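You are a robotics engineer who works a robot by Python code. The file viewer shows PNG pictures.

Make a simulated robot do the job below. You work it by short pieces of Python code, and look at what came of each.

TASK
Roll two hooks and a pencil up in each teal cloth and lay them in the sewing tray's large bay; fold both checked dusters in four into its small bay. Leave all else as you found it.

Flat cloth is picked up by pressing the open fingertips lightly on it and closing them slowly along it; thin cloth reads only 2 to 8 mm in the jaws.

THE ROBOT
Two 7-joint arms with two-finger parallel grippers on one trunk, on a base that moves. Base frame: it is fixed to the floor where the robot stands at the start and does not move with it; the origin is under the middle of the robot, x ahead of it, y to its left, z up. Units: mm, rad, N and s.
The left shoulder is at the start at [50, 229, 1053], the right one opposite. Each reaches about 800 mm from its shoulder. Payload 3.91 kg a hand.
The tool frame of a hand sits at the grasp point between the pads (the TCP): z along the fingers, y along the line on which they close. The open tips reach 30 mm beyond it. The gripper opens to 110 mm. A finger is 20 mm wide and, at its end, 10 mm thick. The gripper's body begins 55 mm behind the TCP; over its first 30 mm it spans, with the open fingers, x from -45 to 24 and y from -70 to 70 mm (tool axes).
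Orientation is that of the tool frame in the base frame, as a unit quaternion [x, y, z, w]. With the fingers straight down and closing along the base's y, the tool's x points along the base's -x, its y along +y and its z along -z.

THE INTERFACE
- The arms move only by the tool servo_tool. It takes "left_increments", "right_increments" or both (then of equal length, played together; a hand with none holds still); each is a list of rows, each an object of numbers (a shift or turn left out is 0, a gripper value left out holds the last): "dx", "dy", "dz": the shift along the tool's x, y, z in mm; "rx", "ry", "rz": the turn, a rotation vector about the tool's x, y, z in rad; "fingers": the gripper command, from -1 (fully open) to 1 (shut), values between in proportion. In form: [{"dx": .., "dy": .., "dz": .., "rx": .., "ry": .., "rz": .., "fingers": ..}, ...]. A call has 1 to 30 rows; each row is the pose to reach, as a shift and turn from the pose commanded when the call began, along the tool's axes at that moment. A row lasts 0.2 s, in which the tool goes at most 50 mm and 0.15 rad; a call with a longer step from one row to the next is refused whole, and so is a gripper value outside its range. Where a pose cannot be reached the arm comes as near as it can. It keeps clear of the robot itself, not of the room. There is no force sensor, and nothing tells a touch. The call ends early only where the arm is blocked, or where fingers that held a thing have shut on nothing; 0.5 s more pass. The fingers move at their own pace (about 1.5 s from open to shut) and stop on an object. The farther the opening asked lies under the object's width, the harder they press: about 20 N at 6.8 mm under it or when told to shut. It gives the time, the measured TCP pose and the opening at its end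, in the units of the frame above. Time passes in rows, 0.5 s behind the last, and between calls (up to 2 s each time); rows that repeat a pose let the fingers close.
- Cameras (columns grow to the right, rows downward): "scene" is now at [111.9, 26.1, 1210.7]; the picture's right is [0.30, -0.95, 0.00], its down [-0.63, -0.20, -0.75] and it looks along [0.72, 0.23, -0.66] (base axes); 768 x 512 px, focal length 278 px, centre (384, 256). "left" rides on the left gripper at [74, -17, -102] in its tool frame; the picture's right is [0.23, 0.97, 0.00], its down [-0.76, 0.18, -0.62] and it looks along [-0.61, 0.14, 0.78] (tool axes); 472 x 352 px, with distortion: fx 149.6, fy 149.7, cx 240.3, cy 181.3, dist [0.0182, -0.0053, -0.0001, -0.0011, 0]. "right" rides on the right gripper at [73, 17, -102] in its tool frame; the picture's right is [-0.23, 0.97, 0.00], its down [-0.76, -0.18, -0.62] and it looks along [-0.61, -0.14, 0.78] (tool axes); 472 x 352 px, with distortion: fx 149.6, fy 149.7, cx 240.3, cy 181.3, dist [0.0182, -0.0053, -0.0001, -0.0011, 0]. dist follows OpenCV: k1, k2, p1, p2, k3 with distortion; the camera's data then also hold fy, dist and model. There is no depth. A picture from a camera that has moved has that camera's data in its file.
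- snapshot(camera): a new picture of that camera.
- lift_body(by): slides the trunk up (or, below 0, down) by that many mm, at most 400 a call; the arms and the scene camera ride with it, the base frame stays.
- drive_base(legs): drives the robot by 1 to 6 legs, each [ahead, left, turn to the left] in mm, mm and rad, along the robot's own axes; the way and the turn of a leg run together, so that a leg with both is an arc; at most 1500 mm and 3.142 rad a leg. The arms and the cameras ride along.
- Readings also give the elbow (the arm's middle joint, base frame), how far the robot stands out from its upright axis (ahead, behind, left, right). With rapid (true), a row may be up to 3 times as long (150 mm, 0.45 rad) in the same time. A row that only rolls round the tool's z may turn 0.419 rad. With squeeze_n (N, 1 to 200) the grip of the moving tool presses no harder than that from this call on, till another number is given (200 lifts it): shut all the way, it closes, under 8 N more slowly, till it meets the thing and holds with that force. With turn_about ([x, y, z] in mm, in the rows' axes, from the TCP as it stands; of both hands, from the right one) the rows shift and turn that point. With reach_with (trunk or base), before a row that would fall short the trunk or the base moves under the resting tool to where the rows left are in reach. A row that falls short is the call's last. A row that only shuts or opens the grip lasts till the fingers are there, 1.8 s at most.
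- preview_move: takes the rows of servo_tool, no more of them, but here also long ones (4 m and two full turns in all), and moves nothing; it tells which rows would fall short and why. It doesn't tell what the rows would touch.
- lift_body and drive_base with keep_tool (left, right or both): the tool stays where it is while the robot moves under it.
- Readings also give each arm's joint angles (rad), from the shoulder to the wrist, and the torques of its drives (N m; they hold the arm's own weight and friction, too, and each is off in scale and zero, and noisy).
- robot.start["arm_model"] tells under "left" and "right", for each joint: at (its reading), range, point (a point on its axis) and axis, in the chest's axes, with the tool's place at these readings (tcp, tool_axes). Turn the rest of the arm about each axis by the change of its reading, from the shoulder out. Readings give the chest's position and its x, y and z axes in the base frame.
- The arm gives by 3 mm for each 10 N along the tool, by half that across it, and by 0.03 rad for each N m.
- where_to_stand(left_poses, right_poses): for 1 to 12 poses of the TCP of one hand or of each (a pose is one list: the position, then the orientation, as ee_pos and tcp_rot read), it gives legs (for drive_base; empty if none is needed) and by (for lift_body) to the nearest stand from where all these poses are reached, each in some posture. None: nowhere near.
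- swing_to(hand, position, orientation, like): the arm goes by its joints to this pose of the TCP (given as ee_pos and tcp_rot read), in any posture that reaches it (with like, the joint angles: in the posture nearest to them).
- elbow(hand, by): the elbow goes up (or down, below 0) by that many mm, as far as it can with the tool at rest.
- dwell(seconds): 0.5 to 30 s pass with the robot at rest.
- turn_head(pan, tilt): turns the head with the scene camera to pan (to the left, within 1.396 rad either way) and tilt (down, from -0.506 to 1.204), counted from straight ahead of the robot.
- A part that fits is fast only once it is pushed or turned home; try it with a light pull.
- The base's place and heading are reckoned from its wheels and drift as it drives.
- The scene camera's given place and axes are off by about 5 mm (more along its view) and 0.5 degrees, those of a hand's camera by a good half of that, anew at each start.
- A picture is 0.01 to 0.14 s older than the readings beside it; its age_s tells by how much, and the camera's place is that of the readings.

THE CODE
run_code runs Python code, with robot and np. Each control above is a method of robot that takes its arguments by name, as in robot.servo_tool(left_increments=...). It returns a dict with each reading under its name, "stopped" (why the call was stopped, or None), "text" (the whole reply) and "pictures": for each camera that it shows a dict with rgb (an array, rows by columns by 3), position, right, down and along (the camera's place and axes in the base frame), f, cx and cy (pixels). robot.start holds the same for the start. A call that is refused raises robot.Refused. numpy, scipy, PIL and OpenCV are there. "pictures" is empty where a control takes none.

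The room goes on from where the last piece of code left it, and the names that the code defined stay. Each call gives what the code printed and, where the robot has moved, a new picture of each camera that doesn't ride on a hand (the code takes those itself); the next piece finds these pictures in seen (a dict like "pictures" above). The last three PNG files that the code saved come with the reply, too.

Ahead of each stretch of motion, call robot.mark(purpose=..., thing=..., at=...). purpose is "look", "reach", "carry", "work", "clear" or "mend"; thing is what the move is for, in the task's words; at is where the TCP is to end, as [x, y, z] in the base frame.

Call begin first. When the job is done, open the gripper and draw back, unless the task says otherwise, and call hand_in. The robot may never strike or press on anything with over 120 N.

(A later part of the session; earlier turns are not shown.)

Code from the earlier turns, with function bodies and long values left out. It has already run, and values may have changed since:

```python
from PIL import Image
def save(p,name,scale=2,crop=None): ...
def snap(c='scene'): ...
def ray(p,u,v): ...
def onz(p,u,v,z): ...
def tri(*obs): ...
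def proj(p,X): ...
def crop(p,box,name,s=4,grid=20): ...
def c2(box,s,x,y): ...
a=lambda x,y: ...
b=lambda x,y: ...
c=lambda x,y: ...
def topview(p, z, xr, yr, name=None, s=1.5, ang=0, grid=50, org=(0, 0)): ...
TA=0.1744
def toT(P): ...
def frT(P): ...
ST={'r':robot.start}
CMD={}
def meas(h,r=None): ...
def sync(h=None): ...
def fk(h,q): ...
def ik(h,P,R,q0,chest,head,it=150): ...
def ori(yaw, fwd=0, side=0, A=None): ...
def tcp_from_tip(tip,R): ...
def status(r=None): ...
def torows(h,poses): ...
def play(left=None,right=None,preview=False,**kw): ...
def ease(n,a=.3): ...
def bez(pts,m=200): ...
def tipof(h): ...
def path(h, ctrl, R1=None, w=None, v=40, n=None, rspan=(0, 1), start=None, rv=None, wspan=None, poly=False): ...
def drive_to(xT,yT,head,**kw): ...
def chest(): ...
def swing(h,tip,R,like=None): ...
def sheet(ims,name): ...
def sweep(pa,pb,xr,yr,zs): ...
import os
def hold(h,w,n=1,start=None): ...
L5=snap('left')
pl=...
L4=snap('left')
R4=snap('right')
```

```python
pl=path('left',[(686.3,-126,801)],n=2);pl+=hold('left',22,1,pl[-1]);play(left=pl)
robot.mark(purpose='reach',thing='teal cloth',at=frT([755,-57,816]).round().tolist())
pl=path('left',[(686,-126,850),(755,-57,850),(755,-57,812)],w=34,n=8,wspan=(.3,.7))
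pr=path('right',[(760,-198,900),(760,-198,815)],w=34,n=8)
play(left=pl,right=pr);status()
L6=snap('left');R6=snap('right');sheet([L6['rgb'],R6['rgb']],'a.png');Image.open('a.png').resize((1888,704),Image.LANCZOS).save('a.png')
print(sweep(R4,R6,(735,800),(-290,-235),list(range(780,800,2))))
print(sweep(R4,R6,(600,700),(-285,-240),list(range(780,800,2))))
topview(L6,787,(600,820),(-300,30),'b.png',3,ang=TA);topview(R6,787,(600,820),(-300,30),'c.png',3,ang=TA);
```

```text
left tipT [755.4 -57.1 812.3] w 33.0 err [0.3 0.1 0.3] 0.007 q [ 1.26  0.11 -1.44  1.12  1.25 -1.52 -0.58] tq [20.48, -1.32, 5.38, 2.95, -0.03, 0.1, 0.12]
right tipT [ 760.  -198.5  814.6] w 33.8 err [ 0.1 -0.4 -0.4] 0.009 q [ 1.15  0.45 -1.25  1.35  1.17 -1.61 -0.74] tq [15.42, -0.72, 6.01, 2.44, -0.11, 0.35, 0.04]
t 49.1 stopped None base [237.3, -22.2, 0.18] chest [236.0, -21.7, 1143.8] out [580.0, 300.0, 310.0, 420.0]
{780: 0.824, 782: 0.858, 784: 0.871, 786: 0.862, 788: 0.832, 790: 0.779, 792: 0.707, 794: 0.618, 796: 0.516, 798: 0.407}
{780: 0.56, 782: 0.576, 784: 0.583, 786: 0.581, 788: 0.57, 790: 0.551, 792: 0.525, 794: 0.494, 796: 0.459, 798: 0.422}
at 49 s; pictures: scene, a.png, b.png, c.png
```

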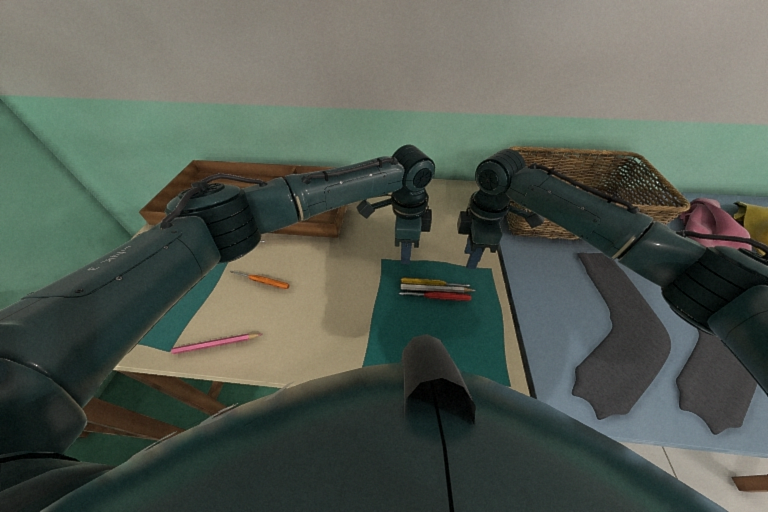

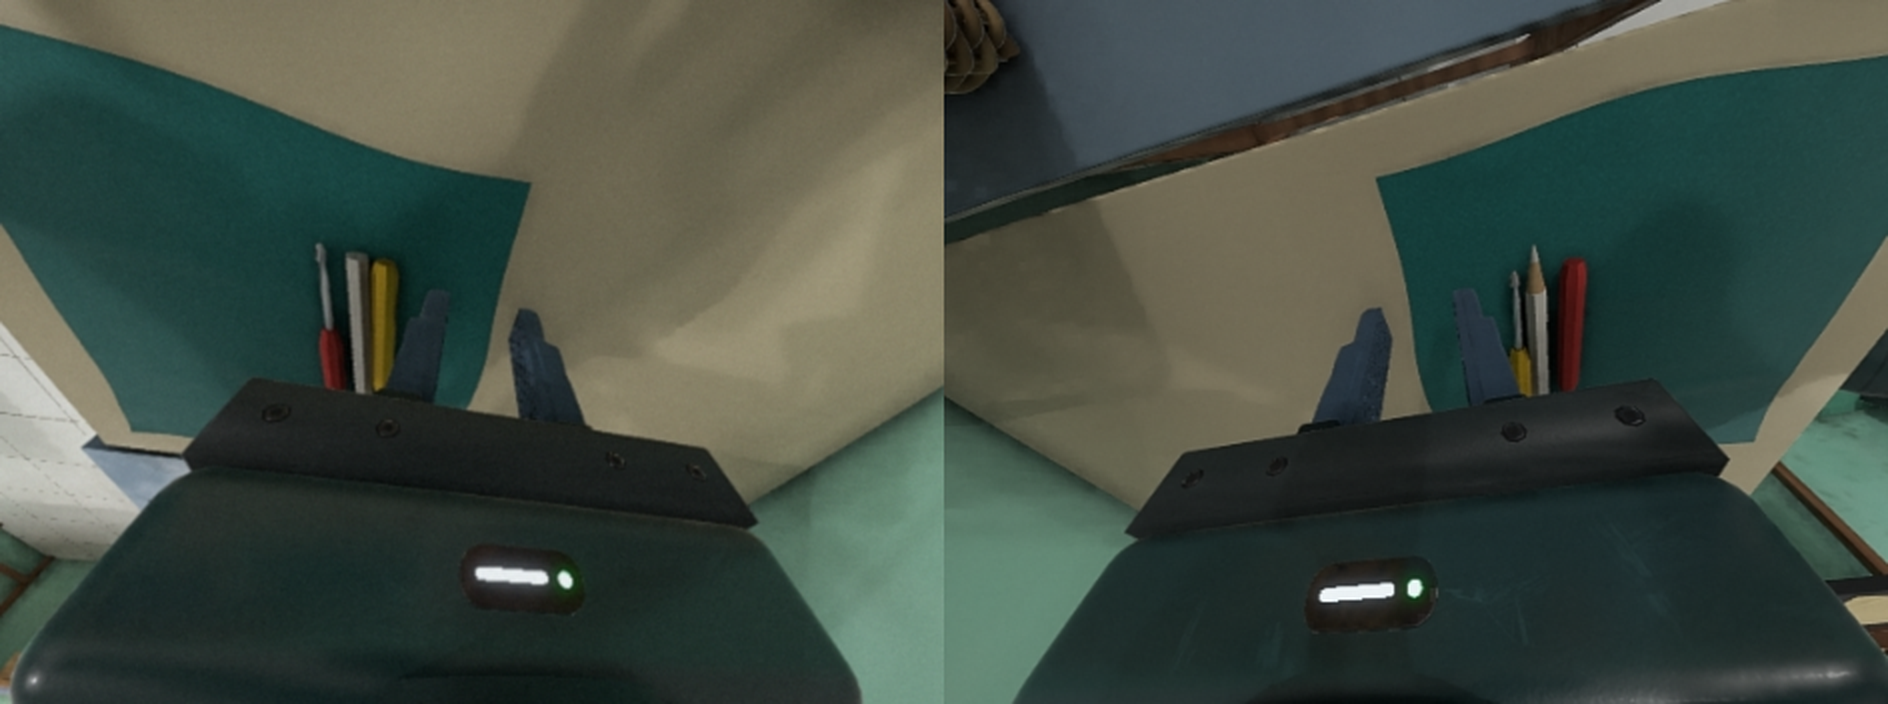

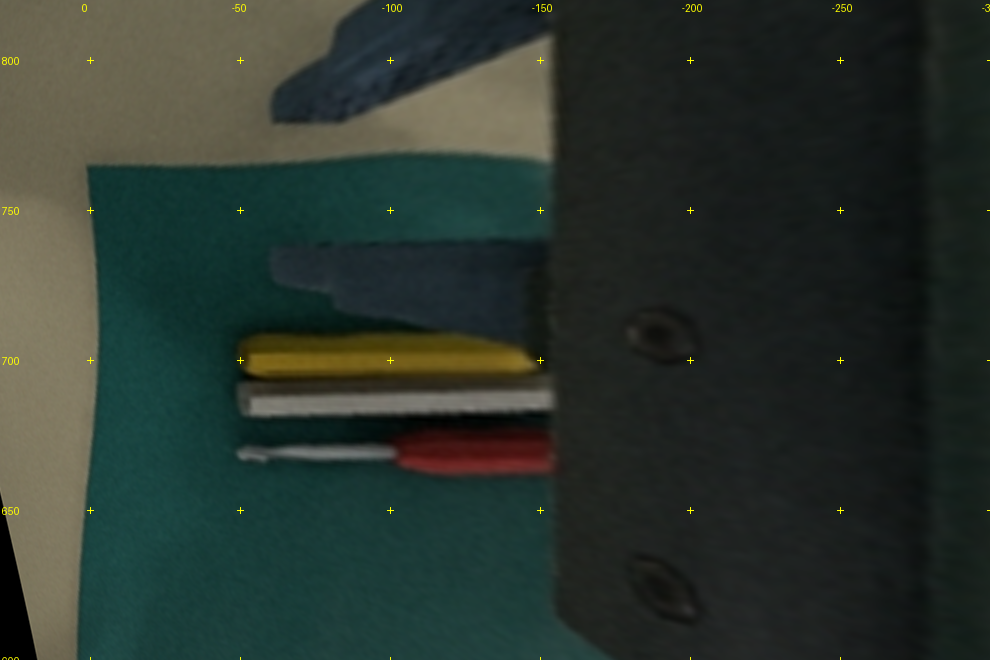

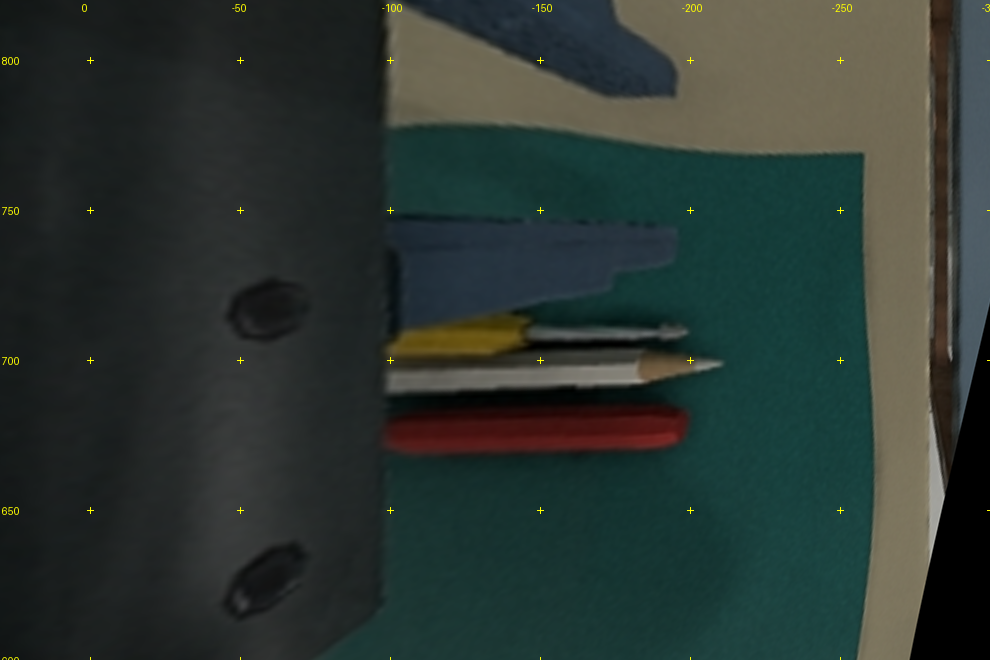

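```python
def force(h,r0,r1=None):
    r1=r1 or ST['r'];q=r1[h+'_joint angles'];p,R,pts,axs=fk(h,q);p=p+30*R[:,2]
    J=np.cross(axs,p-pts)/1000;dt=np.array(r1[h+'_joint torques'])-np.array(r0[h+'_joint torques'])
    w=1/np.array([.6,.5,.3,.4,.1,.1,.1]);F=np.linalg.lstsq(J*w[:,None],dt*w,rcond=None)[0]
    return F.round(1)
def both(name='a.png',s=2):
    L=snap('left');R=snap('right');im=np.concatenate([L['rgb'],R['rgb']],1);I=Image.fromarray(im);I.resize((int(I.width*s),int(I.height*s)),Image.LANCZOS).save(name);return L,R
r0=ST['r']
play(left=path('left',[(756,-57,784.5)],n=4),right=path('right',[(760,-198,784.5)],n=4));status()
print(force('left',r0),force('right',r0))
L7,R7=both()
```

```text
left tipT [756.3 -58.2 784.8] w 33.0 err [ 0.3 -1.   0.3] 0.008 q [ 1.22  0.09 -1.45  1.06  1.23 -1.47 -0.61] tq [20.5, -1.07, 5.07, 3.58, -0.07, 0.03, 0.13]
right tipT [ 760.5 -198.3  784.9] w 33.8 err [ 0.6 -0.2  0.4] 0.008 q [ 1.1   0.44 -1.26  1.31  1.14 -1.55 -0.76] tq [15.13, -0.42, 5.54, 2.39, -0.1, 0.26, 0.12]
t 50.4 stopped None base [237.3, -22.2, 0.18] chest [235.9, -21.6, 1143.8] out [580.0, 300.0, 300.0, 420.0]
[-0.2  0.3 -0.1] [-0.3 -0.3 -0.9]
at 50 s; pictures: scene, a.png
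```

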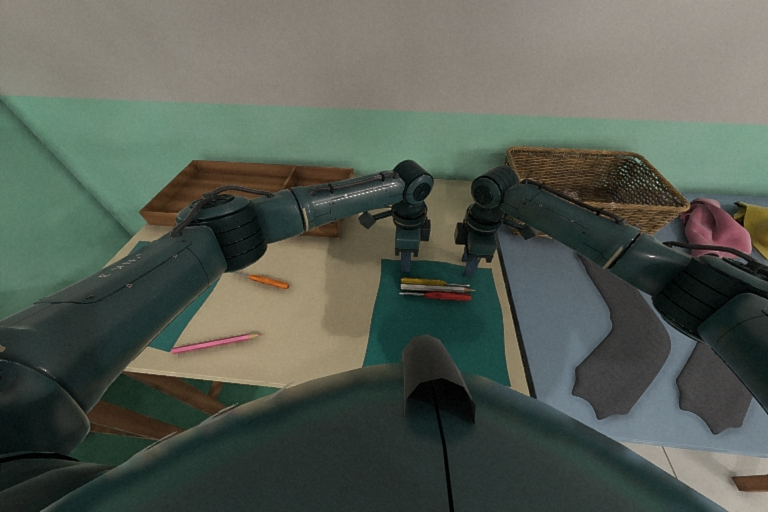

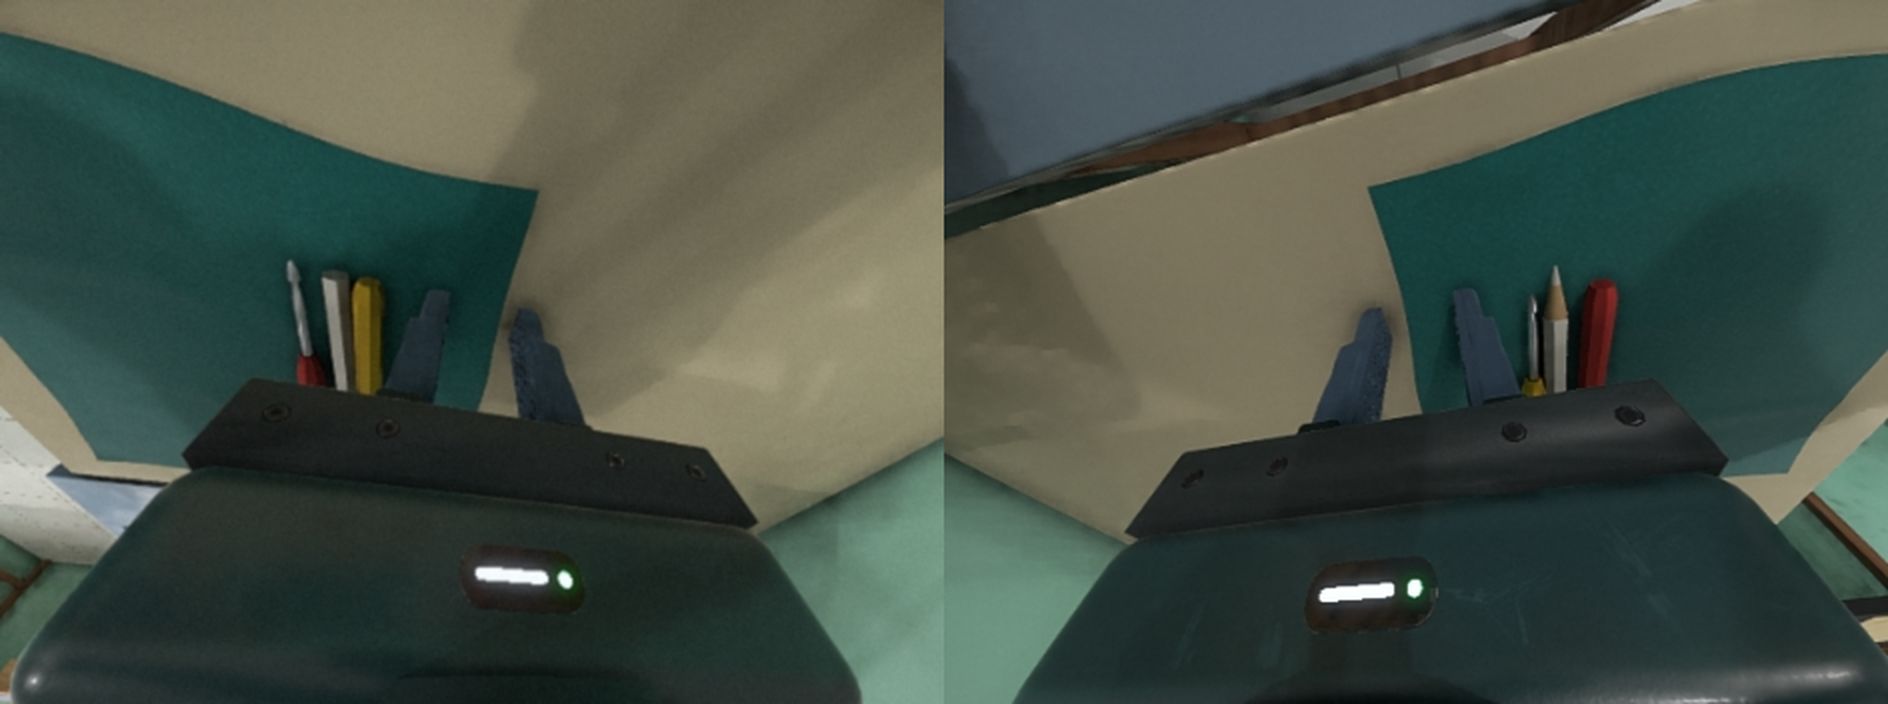

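```python
r0=ST['r']
play(left=path('left',[(756,-57,781.5)],n=1),right=path('right',[(760,-198,781.5)],n=1));status()
print(force('left',r0),force('right',r0))
```

```text
left tipT [756.2 -58.  782.4] w 33.0 err [ 0.1 -0.8  0.9] 0.008 q [ 1.22  0.09 -1.45  1.06  1.23 -1.46 -0.61] tq [20.3, -2.28, 4.93, 2.56, -0.06, 0.05, -0.01]
right tipT [ 760.3 -198.5  782.4] w 33.8 err [ 0.4 -0.3  0.9] 0.008 q [ 1.1   0.44 -1.26  1.3   1.14 -1.55 -0.76] tq [14.0, -0.63, 4.94, 1.7, -0.14, 0.54, 0.04]
t 50.9 stopped None base [237.3, -22.2, 0.18] chest [235.8, -21.6, 1143.8] out [580.0, 300.0, 300.0, 420.0]
[ 0.1 -0.3 -0.9] [ 1.1  0.7 -3.3]
at 51 s; pictures: scene
```

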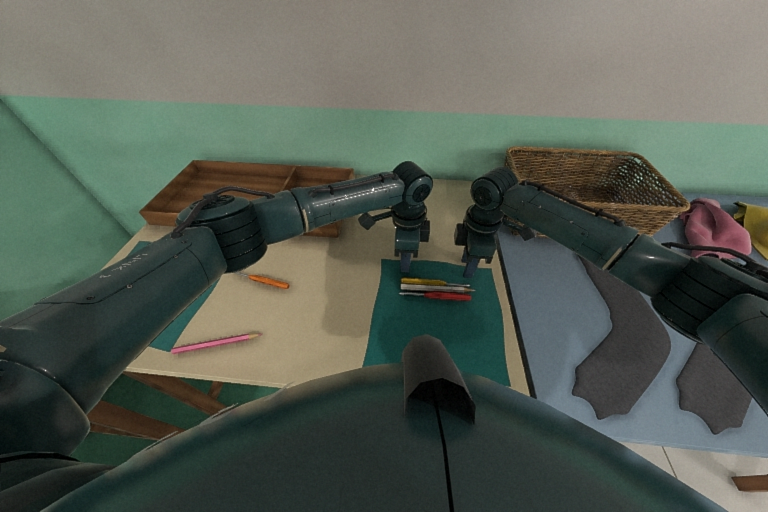

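```python
def pinch(h,z,dirv,w0,ws=(28,22,16,10,4,0),frac=1.):
    # dirv: table-frame unit vector toward the finger that stays put
    t0=tipof(h);R=CMD[h][1];out=[]
    t0[2]=z;out.append((tcp_from_tip(frT(t0),R),R,w0))
    for w in ws:
        t=t0+np.array(dirv,float)*(w0-max(w,3))/2*frac;out.append((tcp_from_tip(frT(t),R),R,w))
    return out
robot.mark(purpose='work',thing='teal cloth',at=frT([680,-57,840]).round().tolist())
play(left=pinch('left',780,(-1,0,0),34),right=pinch('right',781,(-1,0,0),34),squeeze_n=200);status()
print(force('left',r0),force('right',r0))
L8,R8=both()
```

```text
left tipT [741.3 -58.1 780.9] w 0.0 err [ 0.9 -0.8  0.9] 0.012 q [ 1.2   0.12 -1.45  1.14  1.22 -1.48 -0.56] tq [20.8, -2.55, 4.93, 2.9, -0.02, 0.05, 0.12]
right tipT [ 744.8 -198.3  782.4] w 2.0 err [ 0.4 -0.3  1.4] 0.006 q [ 1.08  0.47 -1.26  1.39  1.13 -1.56 -0.71] tq [13.25, -0.34, 4.88, 2.04, -0.03, 0.3, -0.01]
t 53.0 stopped None base [237.3, -22.2, 0.18] chest [235.7, -21.6, 1143.8] out [570.0, 300.0, 310.0, 430.0]
[-0.1 -0.5 -0.2] [-0.1  0.3 -3.1]
at 53 s; pictures: scene, a.png
```

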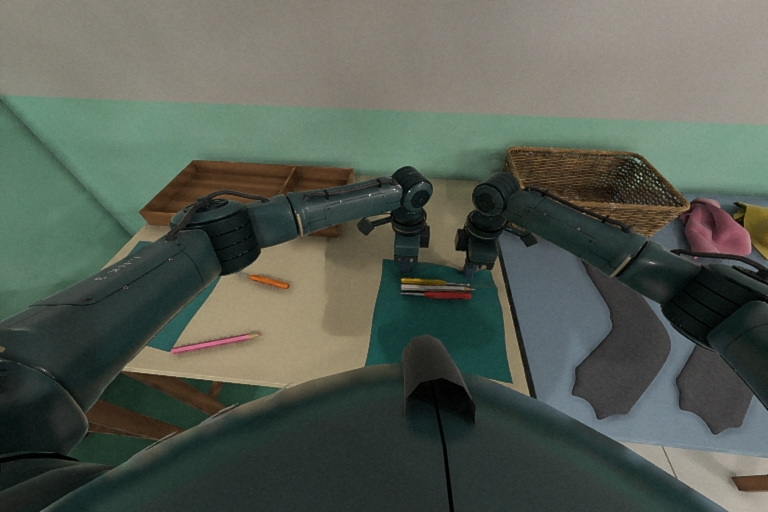

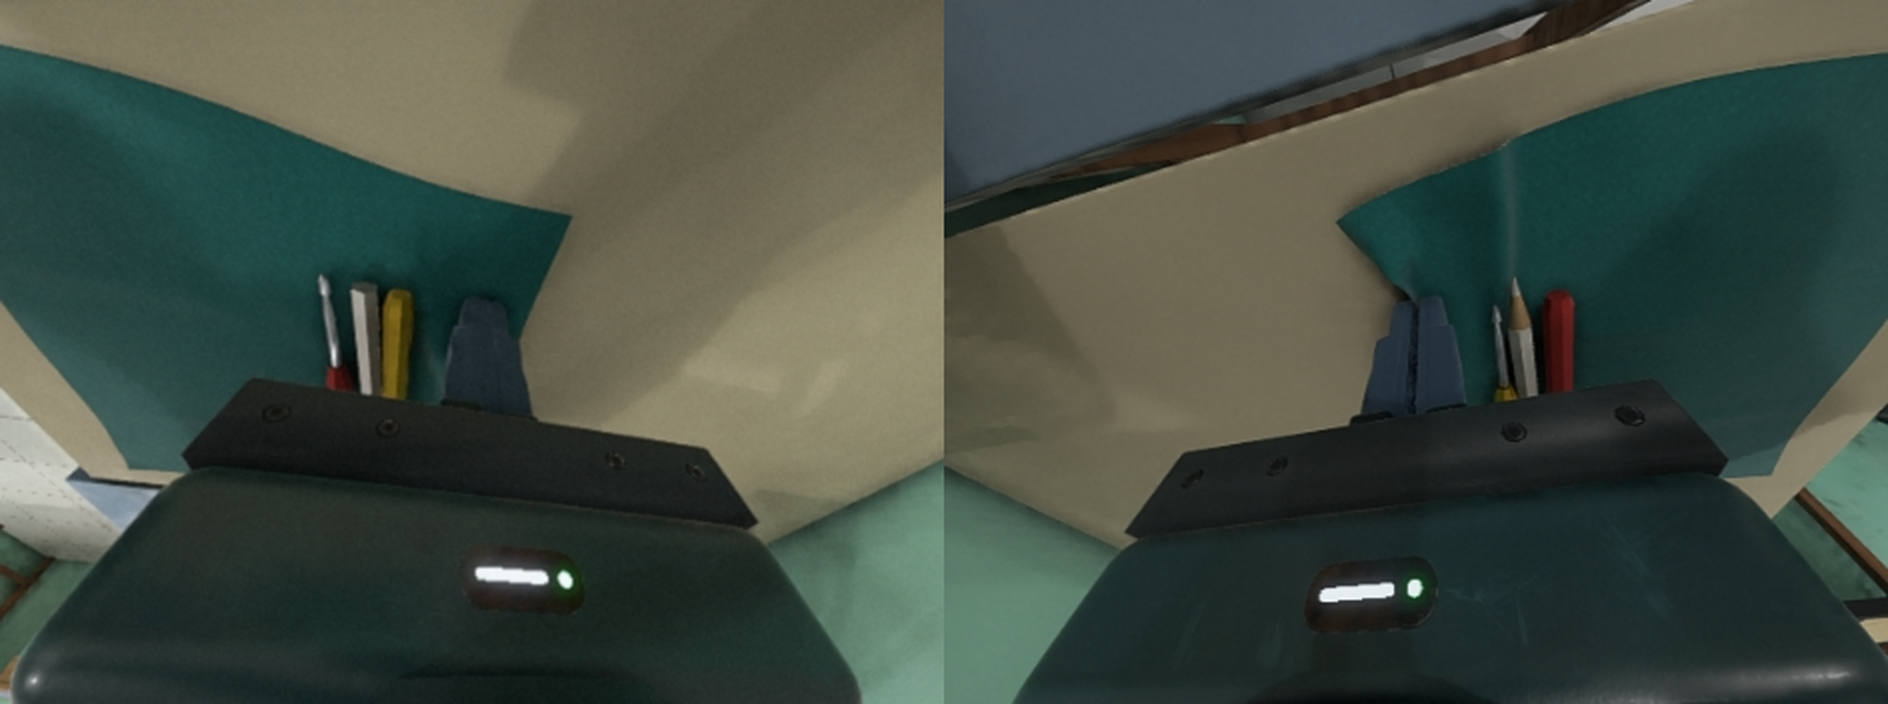

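```python
robot.mark(purpose='mend',thing='teal cloth',at=frT([741,-57,808]).round().tolist())
pl=path('left',[(754,-57,786)],w=34,n=3);play(left=pl);r0=ST['r']
play(left=path('left',[(755,-57,777.5)],n=2));status();print(force('left',r0))
```

```text
left tipT [755.7 -57.9 780.1] w 34.0 err [ 0.9 -0.6  2.6] 0.012 q [ 1.21  0.09 -1.44  1.05  1.22 -1.47 -0.62] tq [18.18, -2.32, 4.11, 2.04, -0.08, 0.25, 0.03]
right tipT [ 744.8 -198.3  782.4] w 2.0 err [ 0.3 -0.3  1.4] 0.006 q [ 1.08  0.47 -1.26  1.39  1.13 -1.56 -0.71] tq [13.57, -0.49, 4.96, 2.16, 0.01, 0.25, 0.0]
t 54.7 stopped None base [237.3, -22.2, 0.18] chest [235.5, -21.6, 1143.8] out [580.0, 300.0, 300.0, 430.0]
[ 1.1 -1.3 -6.4]
at 55 s; pictures: scene
```

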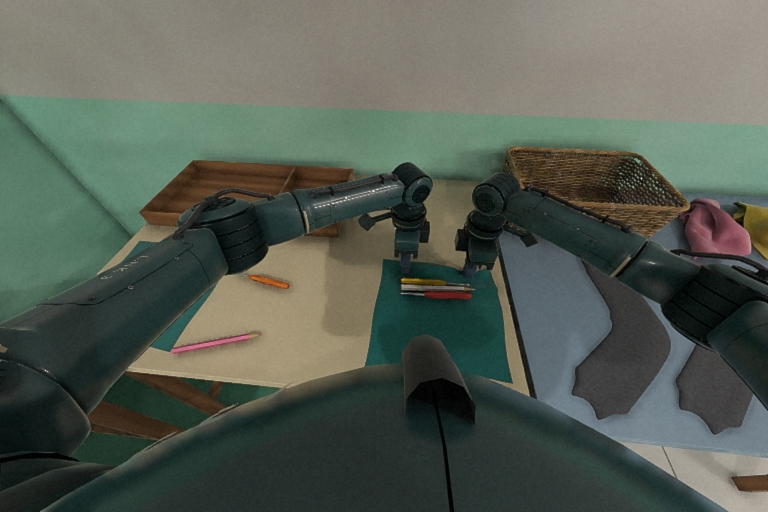

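```python
play(left=pinch('left',778,(-1,0,0),34));status()
if ST['r']['left_grip_width']>0.5:
    robot.mark(purpose='work',thing='teal cloth',at=frT([680,-57,840]).round().tolist())
    play(left=path('left',[(737,-57,795),(720,-57,806)],ori(90,8),n=4),right=path('right',[(742,-198,797),(726,-198,808)],ori(-90,8),n=4));status()
L8,R8=both()
```

```text
left tipT [739.4 -57.8 780.1] w 2.0 err [-0.2 -0.6  2.1] 0.009 q [ 1.22  0.13 -1.48  1.16  1.23 -1.46 -0.54] tq [17.8, -1.34, 4.64, 2.55, 0.05, -0.07, 0.13]
right tipT [ 744.8 -198.2  782.4] w 2.0 err [ 0.3 -0.2  1.4] 0.006 q [ 1.08  0.47 -1.26  1.39  1.13 -1.56 -0.71] tq [13.16, -0.08, 4.95, 2.12, 0.05, 0.31, 0.03]
t 56.8 stopped None base [237.3, -22.2, 0.18] chest [235.9, -21.7, 1142.9] out [570.0, 300.0, 310.0, 430.0]
left tipT [720.3 -57.5 806.6] w 2.0 err [ 0.3 -0.3  0.6] 0.005 q [ 1.24  0.22 -1.5   1.45  1.12 -1.47 -0.34] tq [19.99, -0.96, 6.33, 3.05, -0.02, -0.03, 0.1]
right tipT [ 726.3 -198.7  808.4] w 2.0 err [ 0.3 -0.8  0.4] 0.008 q [ 1.08  0.58 -1.28  1.66  1.05 -1.54 -0.55] tq [13.19, 0.79, 5.82, 2.34, -0.24, 0.46, 0.11]
t 58.2 stopped None base [237.3, -22.2, 0.18] chest [236.3, -21.7, 1143.1] out [540.0, 300.0, 340.0, 450.0]
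at 58 s; pictures: scene, a.png
```

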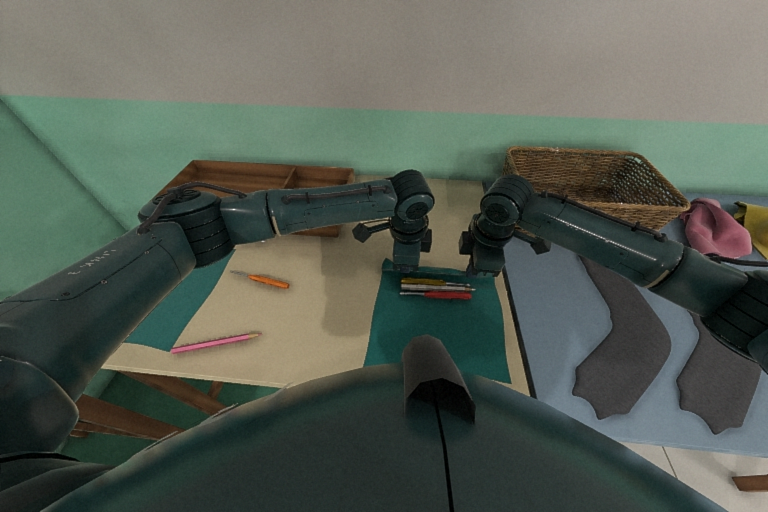

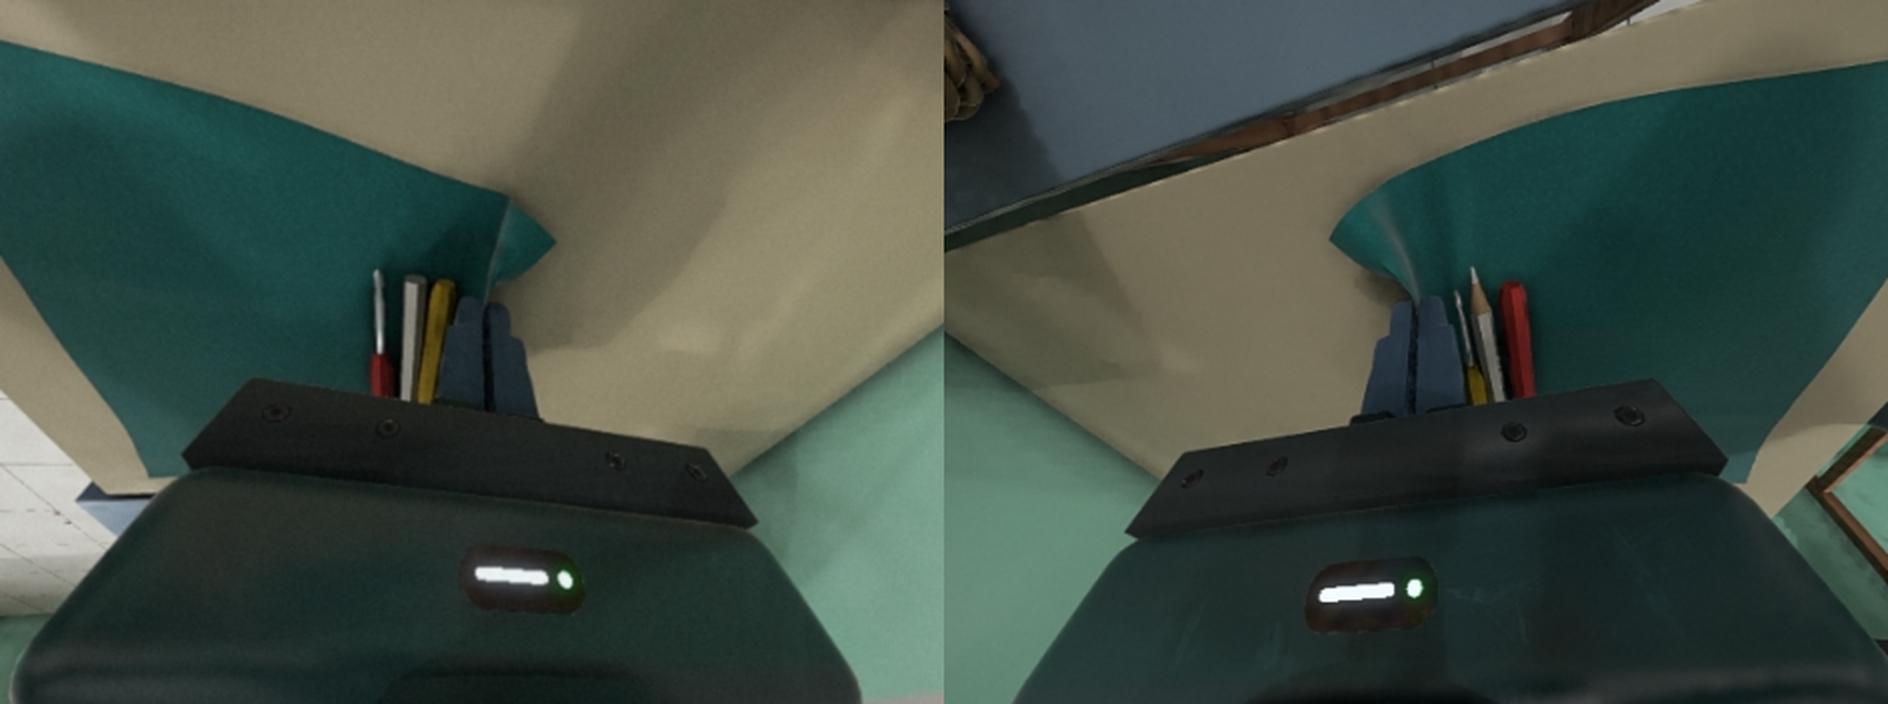

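```python
play(left=path('left',[(700,-57,812),(682,-57,806)],ori(90,22),n=5),right=path('right',[(706,-198,814),(688,-198,808)],ori(-90,22),n=5));status()
L8,R8=both();S=snap();crop(S,(340,220,540,350),'b.png',6)
```

```text
left tipT [681.9 -57.8 806.7] w 2.0 err [-0.1 -0.5  0.7] 0.008 q [ 1.21  0.3  -1.6   1.78  0.82 -1.48 -0.04] tq [16.25, -1.52, 5.97, 3.44, -0.41, -0.08, 0.12]
right tipT [ 687.6 -197.7  808.2] w 2.0 err [-0.2  0.3  0.3] 0.009 q [ 0.99  0.7  -1.34  2.    0.75 -1.48 -0.31] tq [11.24, 0.65, 5.55, 2.93, -0.48, 0.48, 0.13]
t 59.8 stopped None base [237.3, -22.2, 0.18] chest [236.2, -21.7, 1143.1] out [480.0, 300.0, 350.0, 480.0]
at 61 s; pictures: scene, a.png, b.png
```

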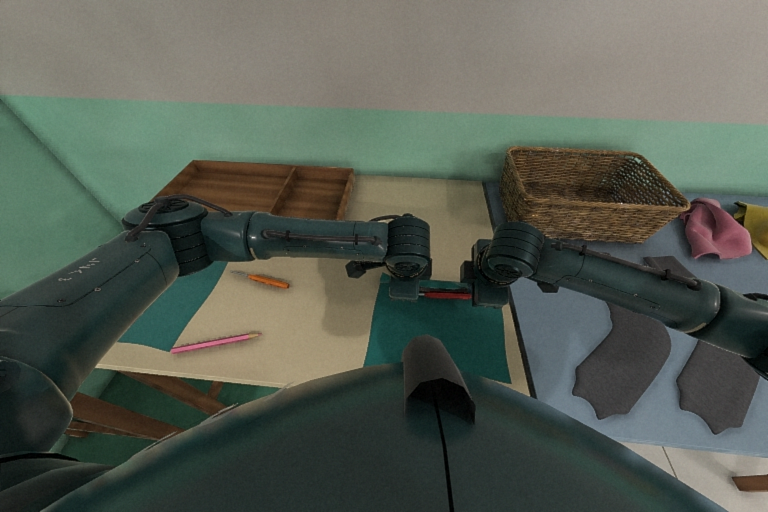

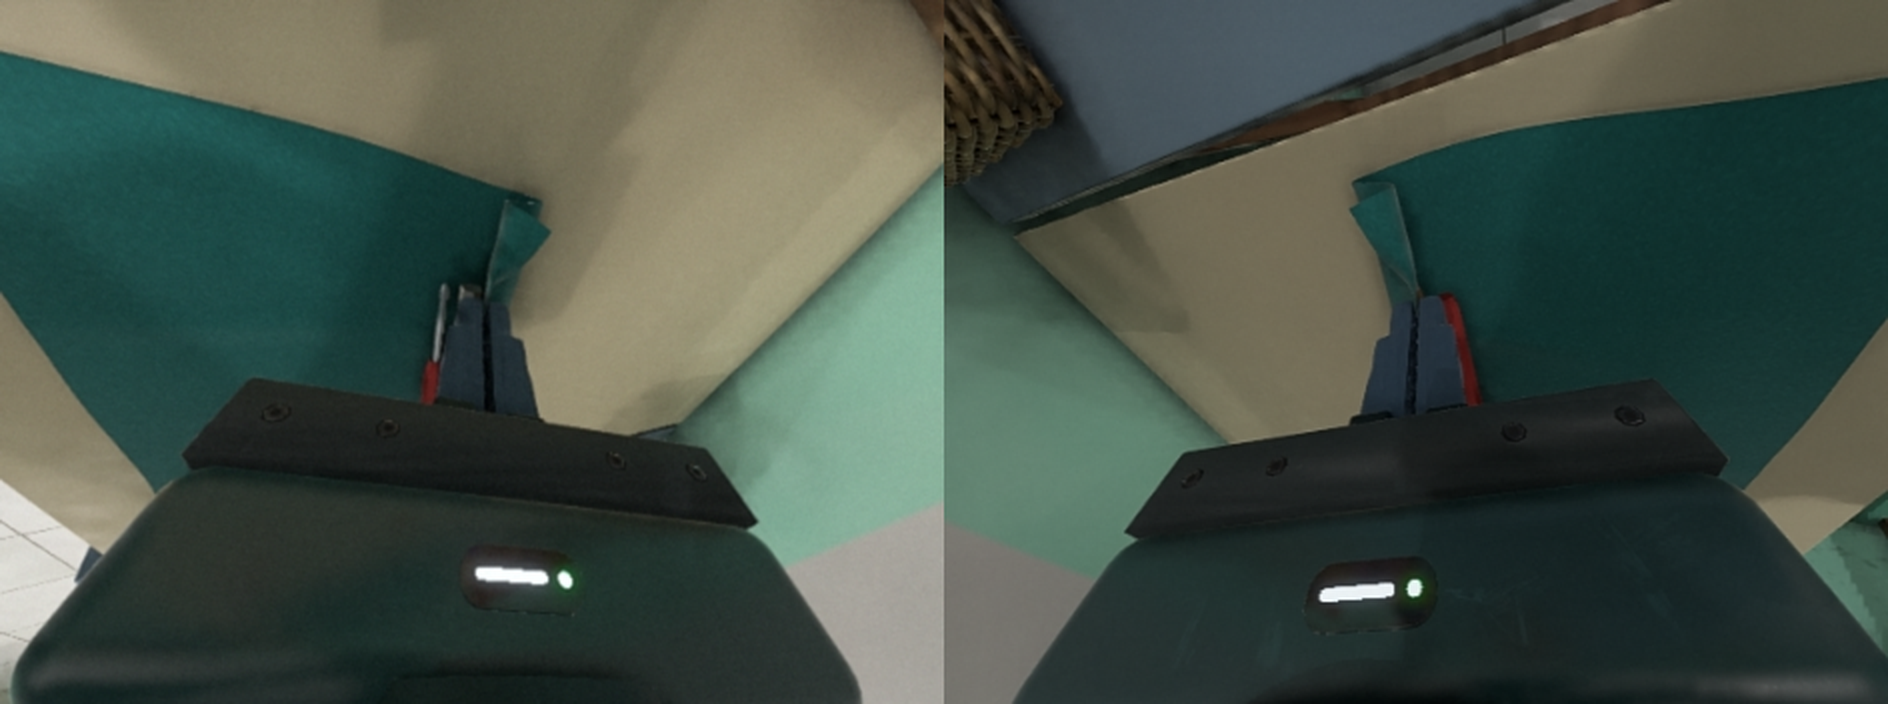

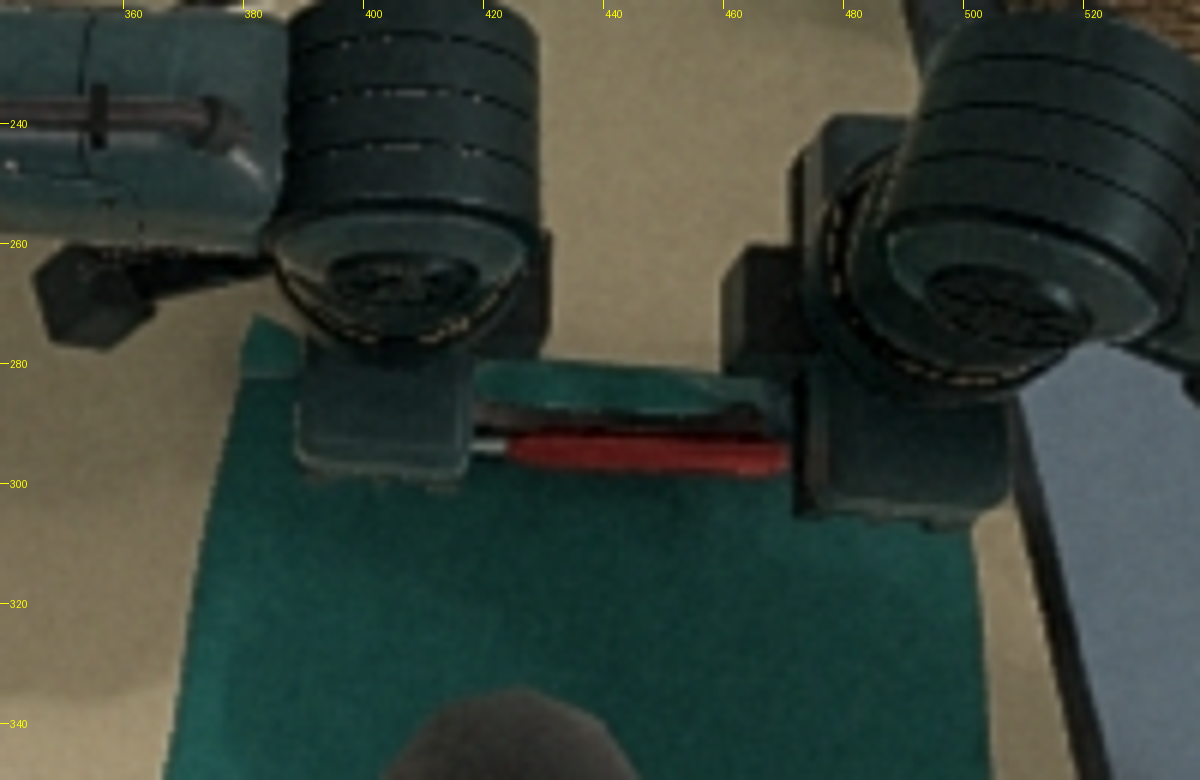

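```python
play(left=path('left',[(665,-57,806),(655,-57,799)],ori(90,25),n=4),right=path('right',[(671,-198,808),(661,-198,801)],ori(-90,25),n=4));status()
L8,R8=both();S=snap();crop(S,(340,220,540,350),'b.png',6)
```

```text
left tipT [654.8 -58.4 799.3] w 2.0 err [-0.2 -1.2  0.3] 0.005 q [ 1.18  0.3  -1.65  1.89  0.71 -1.52  0.06] tq [15.63, -2.13, 5.82, 3.33, -0.41, -0.17, 0.2]
right tipT [ 660.9 -198.2  801.3] w 2.0 err [ 0.1 -0.2  0.4] 0.011 q [ 0.94  0.74 -1.37  2.11  0.64 -1.49 -0.23] tq [10.91, 0.24, 5.45, 2.78, -0.35, 0.32, 0.07]
t 63.9 stopped None base [237.3, -22.2, 0.18] chest [236.2, -21.7, 1143.1] out [440.0, 300.0, 360.0, 490.0]
at 65 s; pictures: scene, a.png, b.png
```

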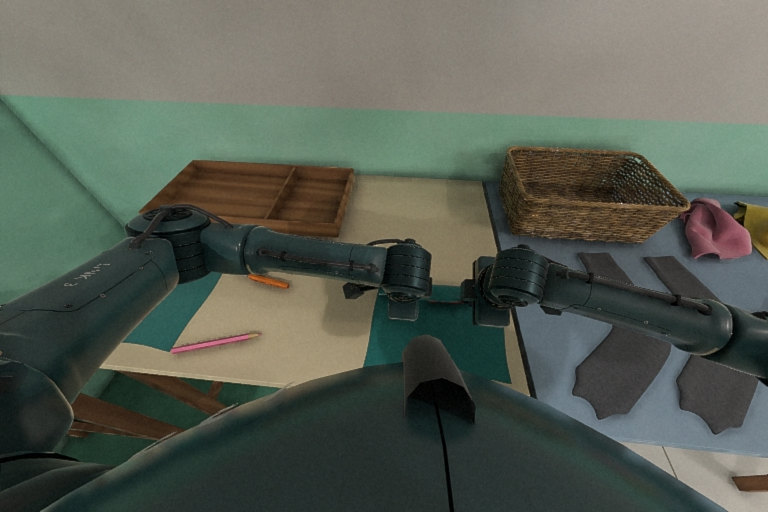

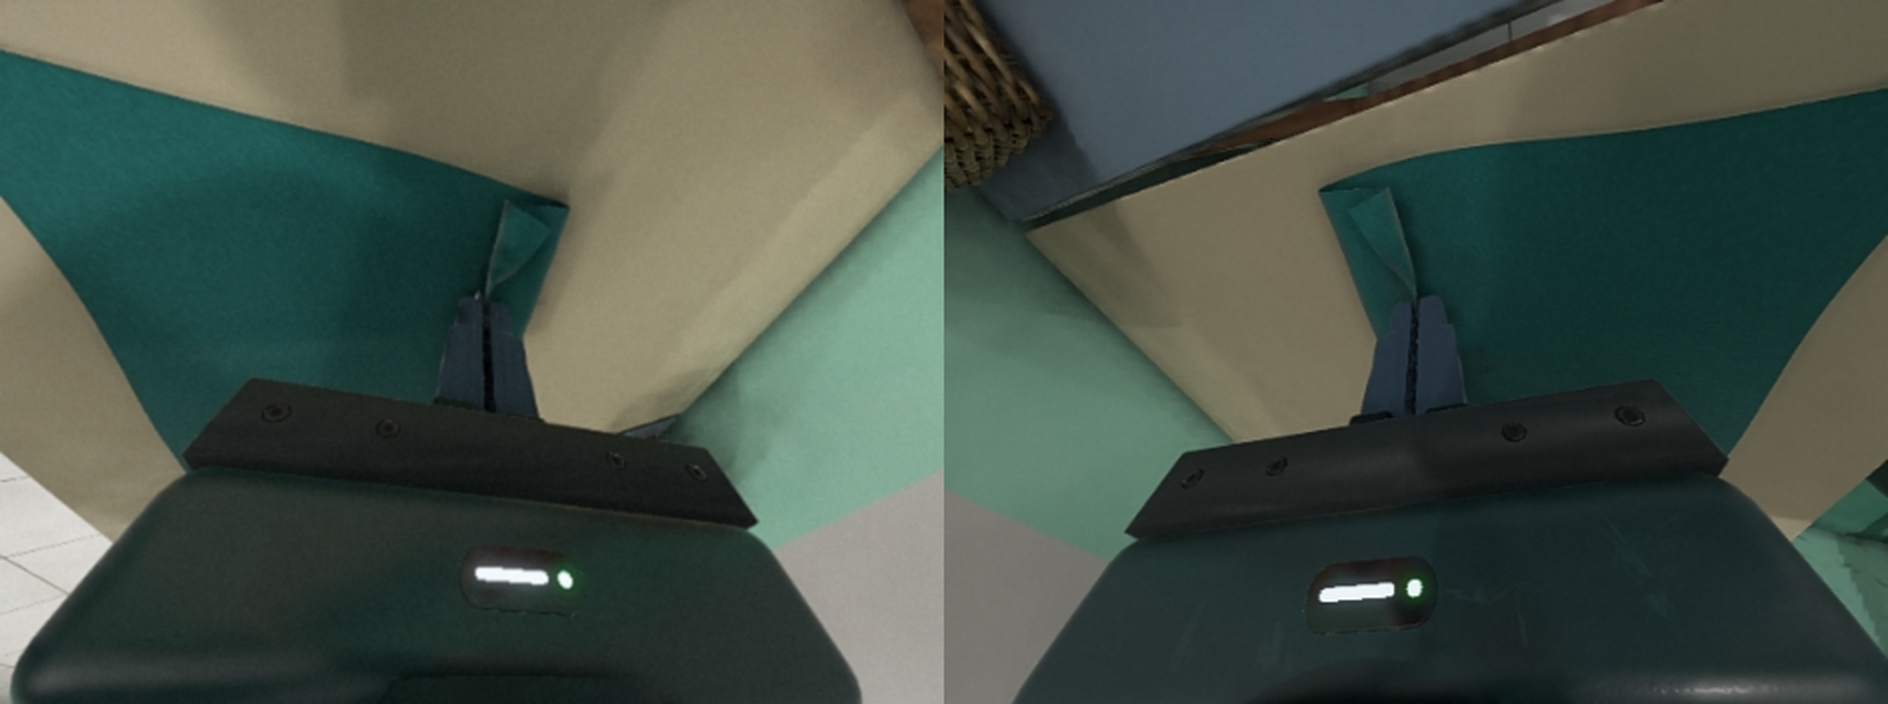

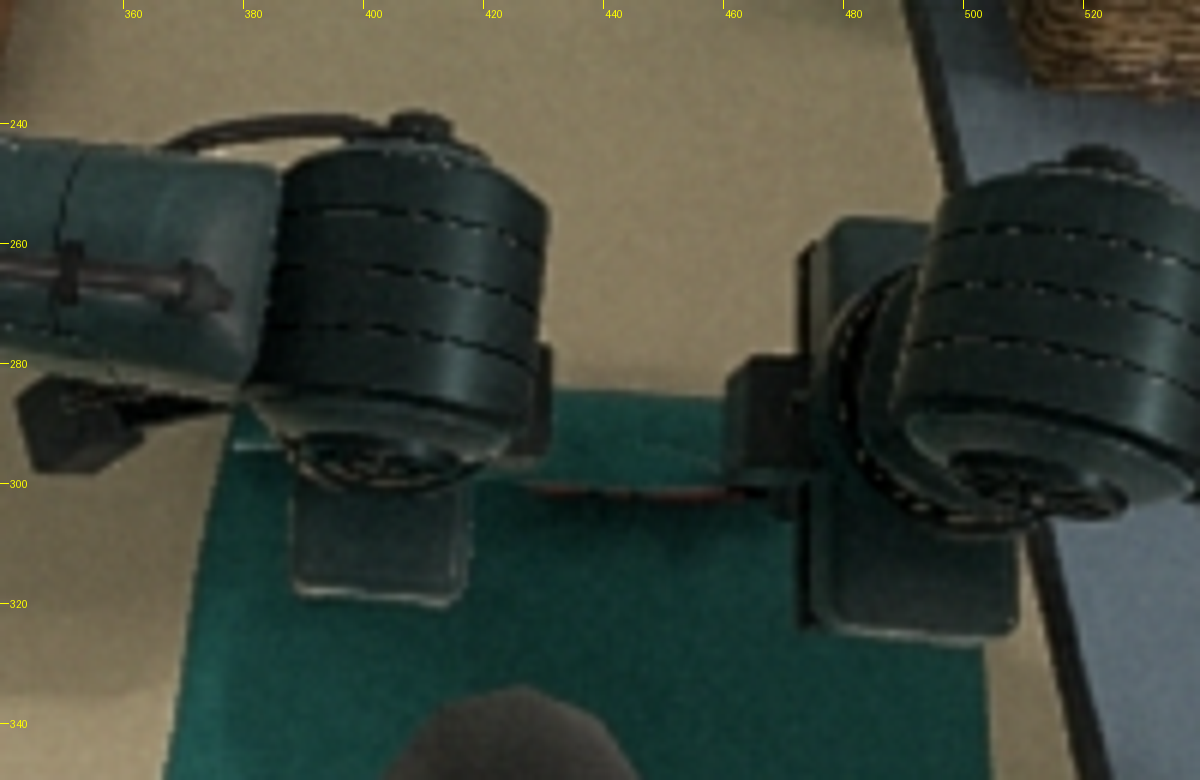

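```python
pl=path('left',[(645,-57,797),(641,-57,788)],ori(90,15),n=3);pr=path('right',[(651,-198,799),(647,-198,790)],ori(-90,15),n=3)
pl+=path('left',[(635,-57,789)],w=16,n=2,start=pl[-1]);pr+=path('right',[(641,-198,791)],w=16,n=2,start=pr[-1])
play(left=pl,right=pr)
robot.mark(purpose='reach',thing='teal cloth',at=frT([525,-35,812]).round().tolist())
pl=path('left',[(625,-57,840),(590,-45,845)],ori(90),w=34,n=5,wspan=(.4,1));pr=path('right',[(631,-198,842),(596,-208,847)],ori(-90),w=34,n=5,wspan=(.4,1))
play(left=pl,right=pr);status()
L9,R9=both();S=snap();crop(S,(340,220,540,350),'b.png',6)
topview(L9,788,(480,760),(-160,60),'c1.png',3,ang=TA);topview(R9,788,(480,760),(-300,-80),'c2.png',3,ang=TA);sheet(['c1.png','c2.png'],'c.png');os.remove('c1.png');os.remove('c2.png')
```

```text
left tipT [590.6 -45.1 845.8] w 34.2 err [0.6 0.1 0.8] 0.009 q [ 1.21  0.34 -1.45  1.91  1.25 -1.66 -0.04] tq [16.36, -1.2, 5.97, 2.44, 0.09, 0.02, 0.02]
right tipT [ 595.8 -208.   847.7] w 34.0 err [-0.2  0.1  0.7] 0.008 q [ 1.03  0.74 -1.22  2.11  1.22 -1.74 -0.29] tq [10.45, 0.29, 5.25, 1.99, -0.07, 0.29, 0.13]
t 69.7 stopped None base [237.3, -22.2, 0.18] chest [236.2, -21.7, 1143.4] out [420.0, 300.0, 370.0, 490.0]
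at 70 s; pictures: scene, a.png, b.png, c.png
```

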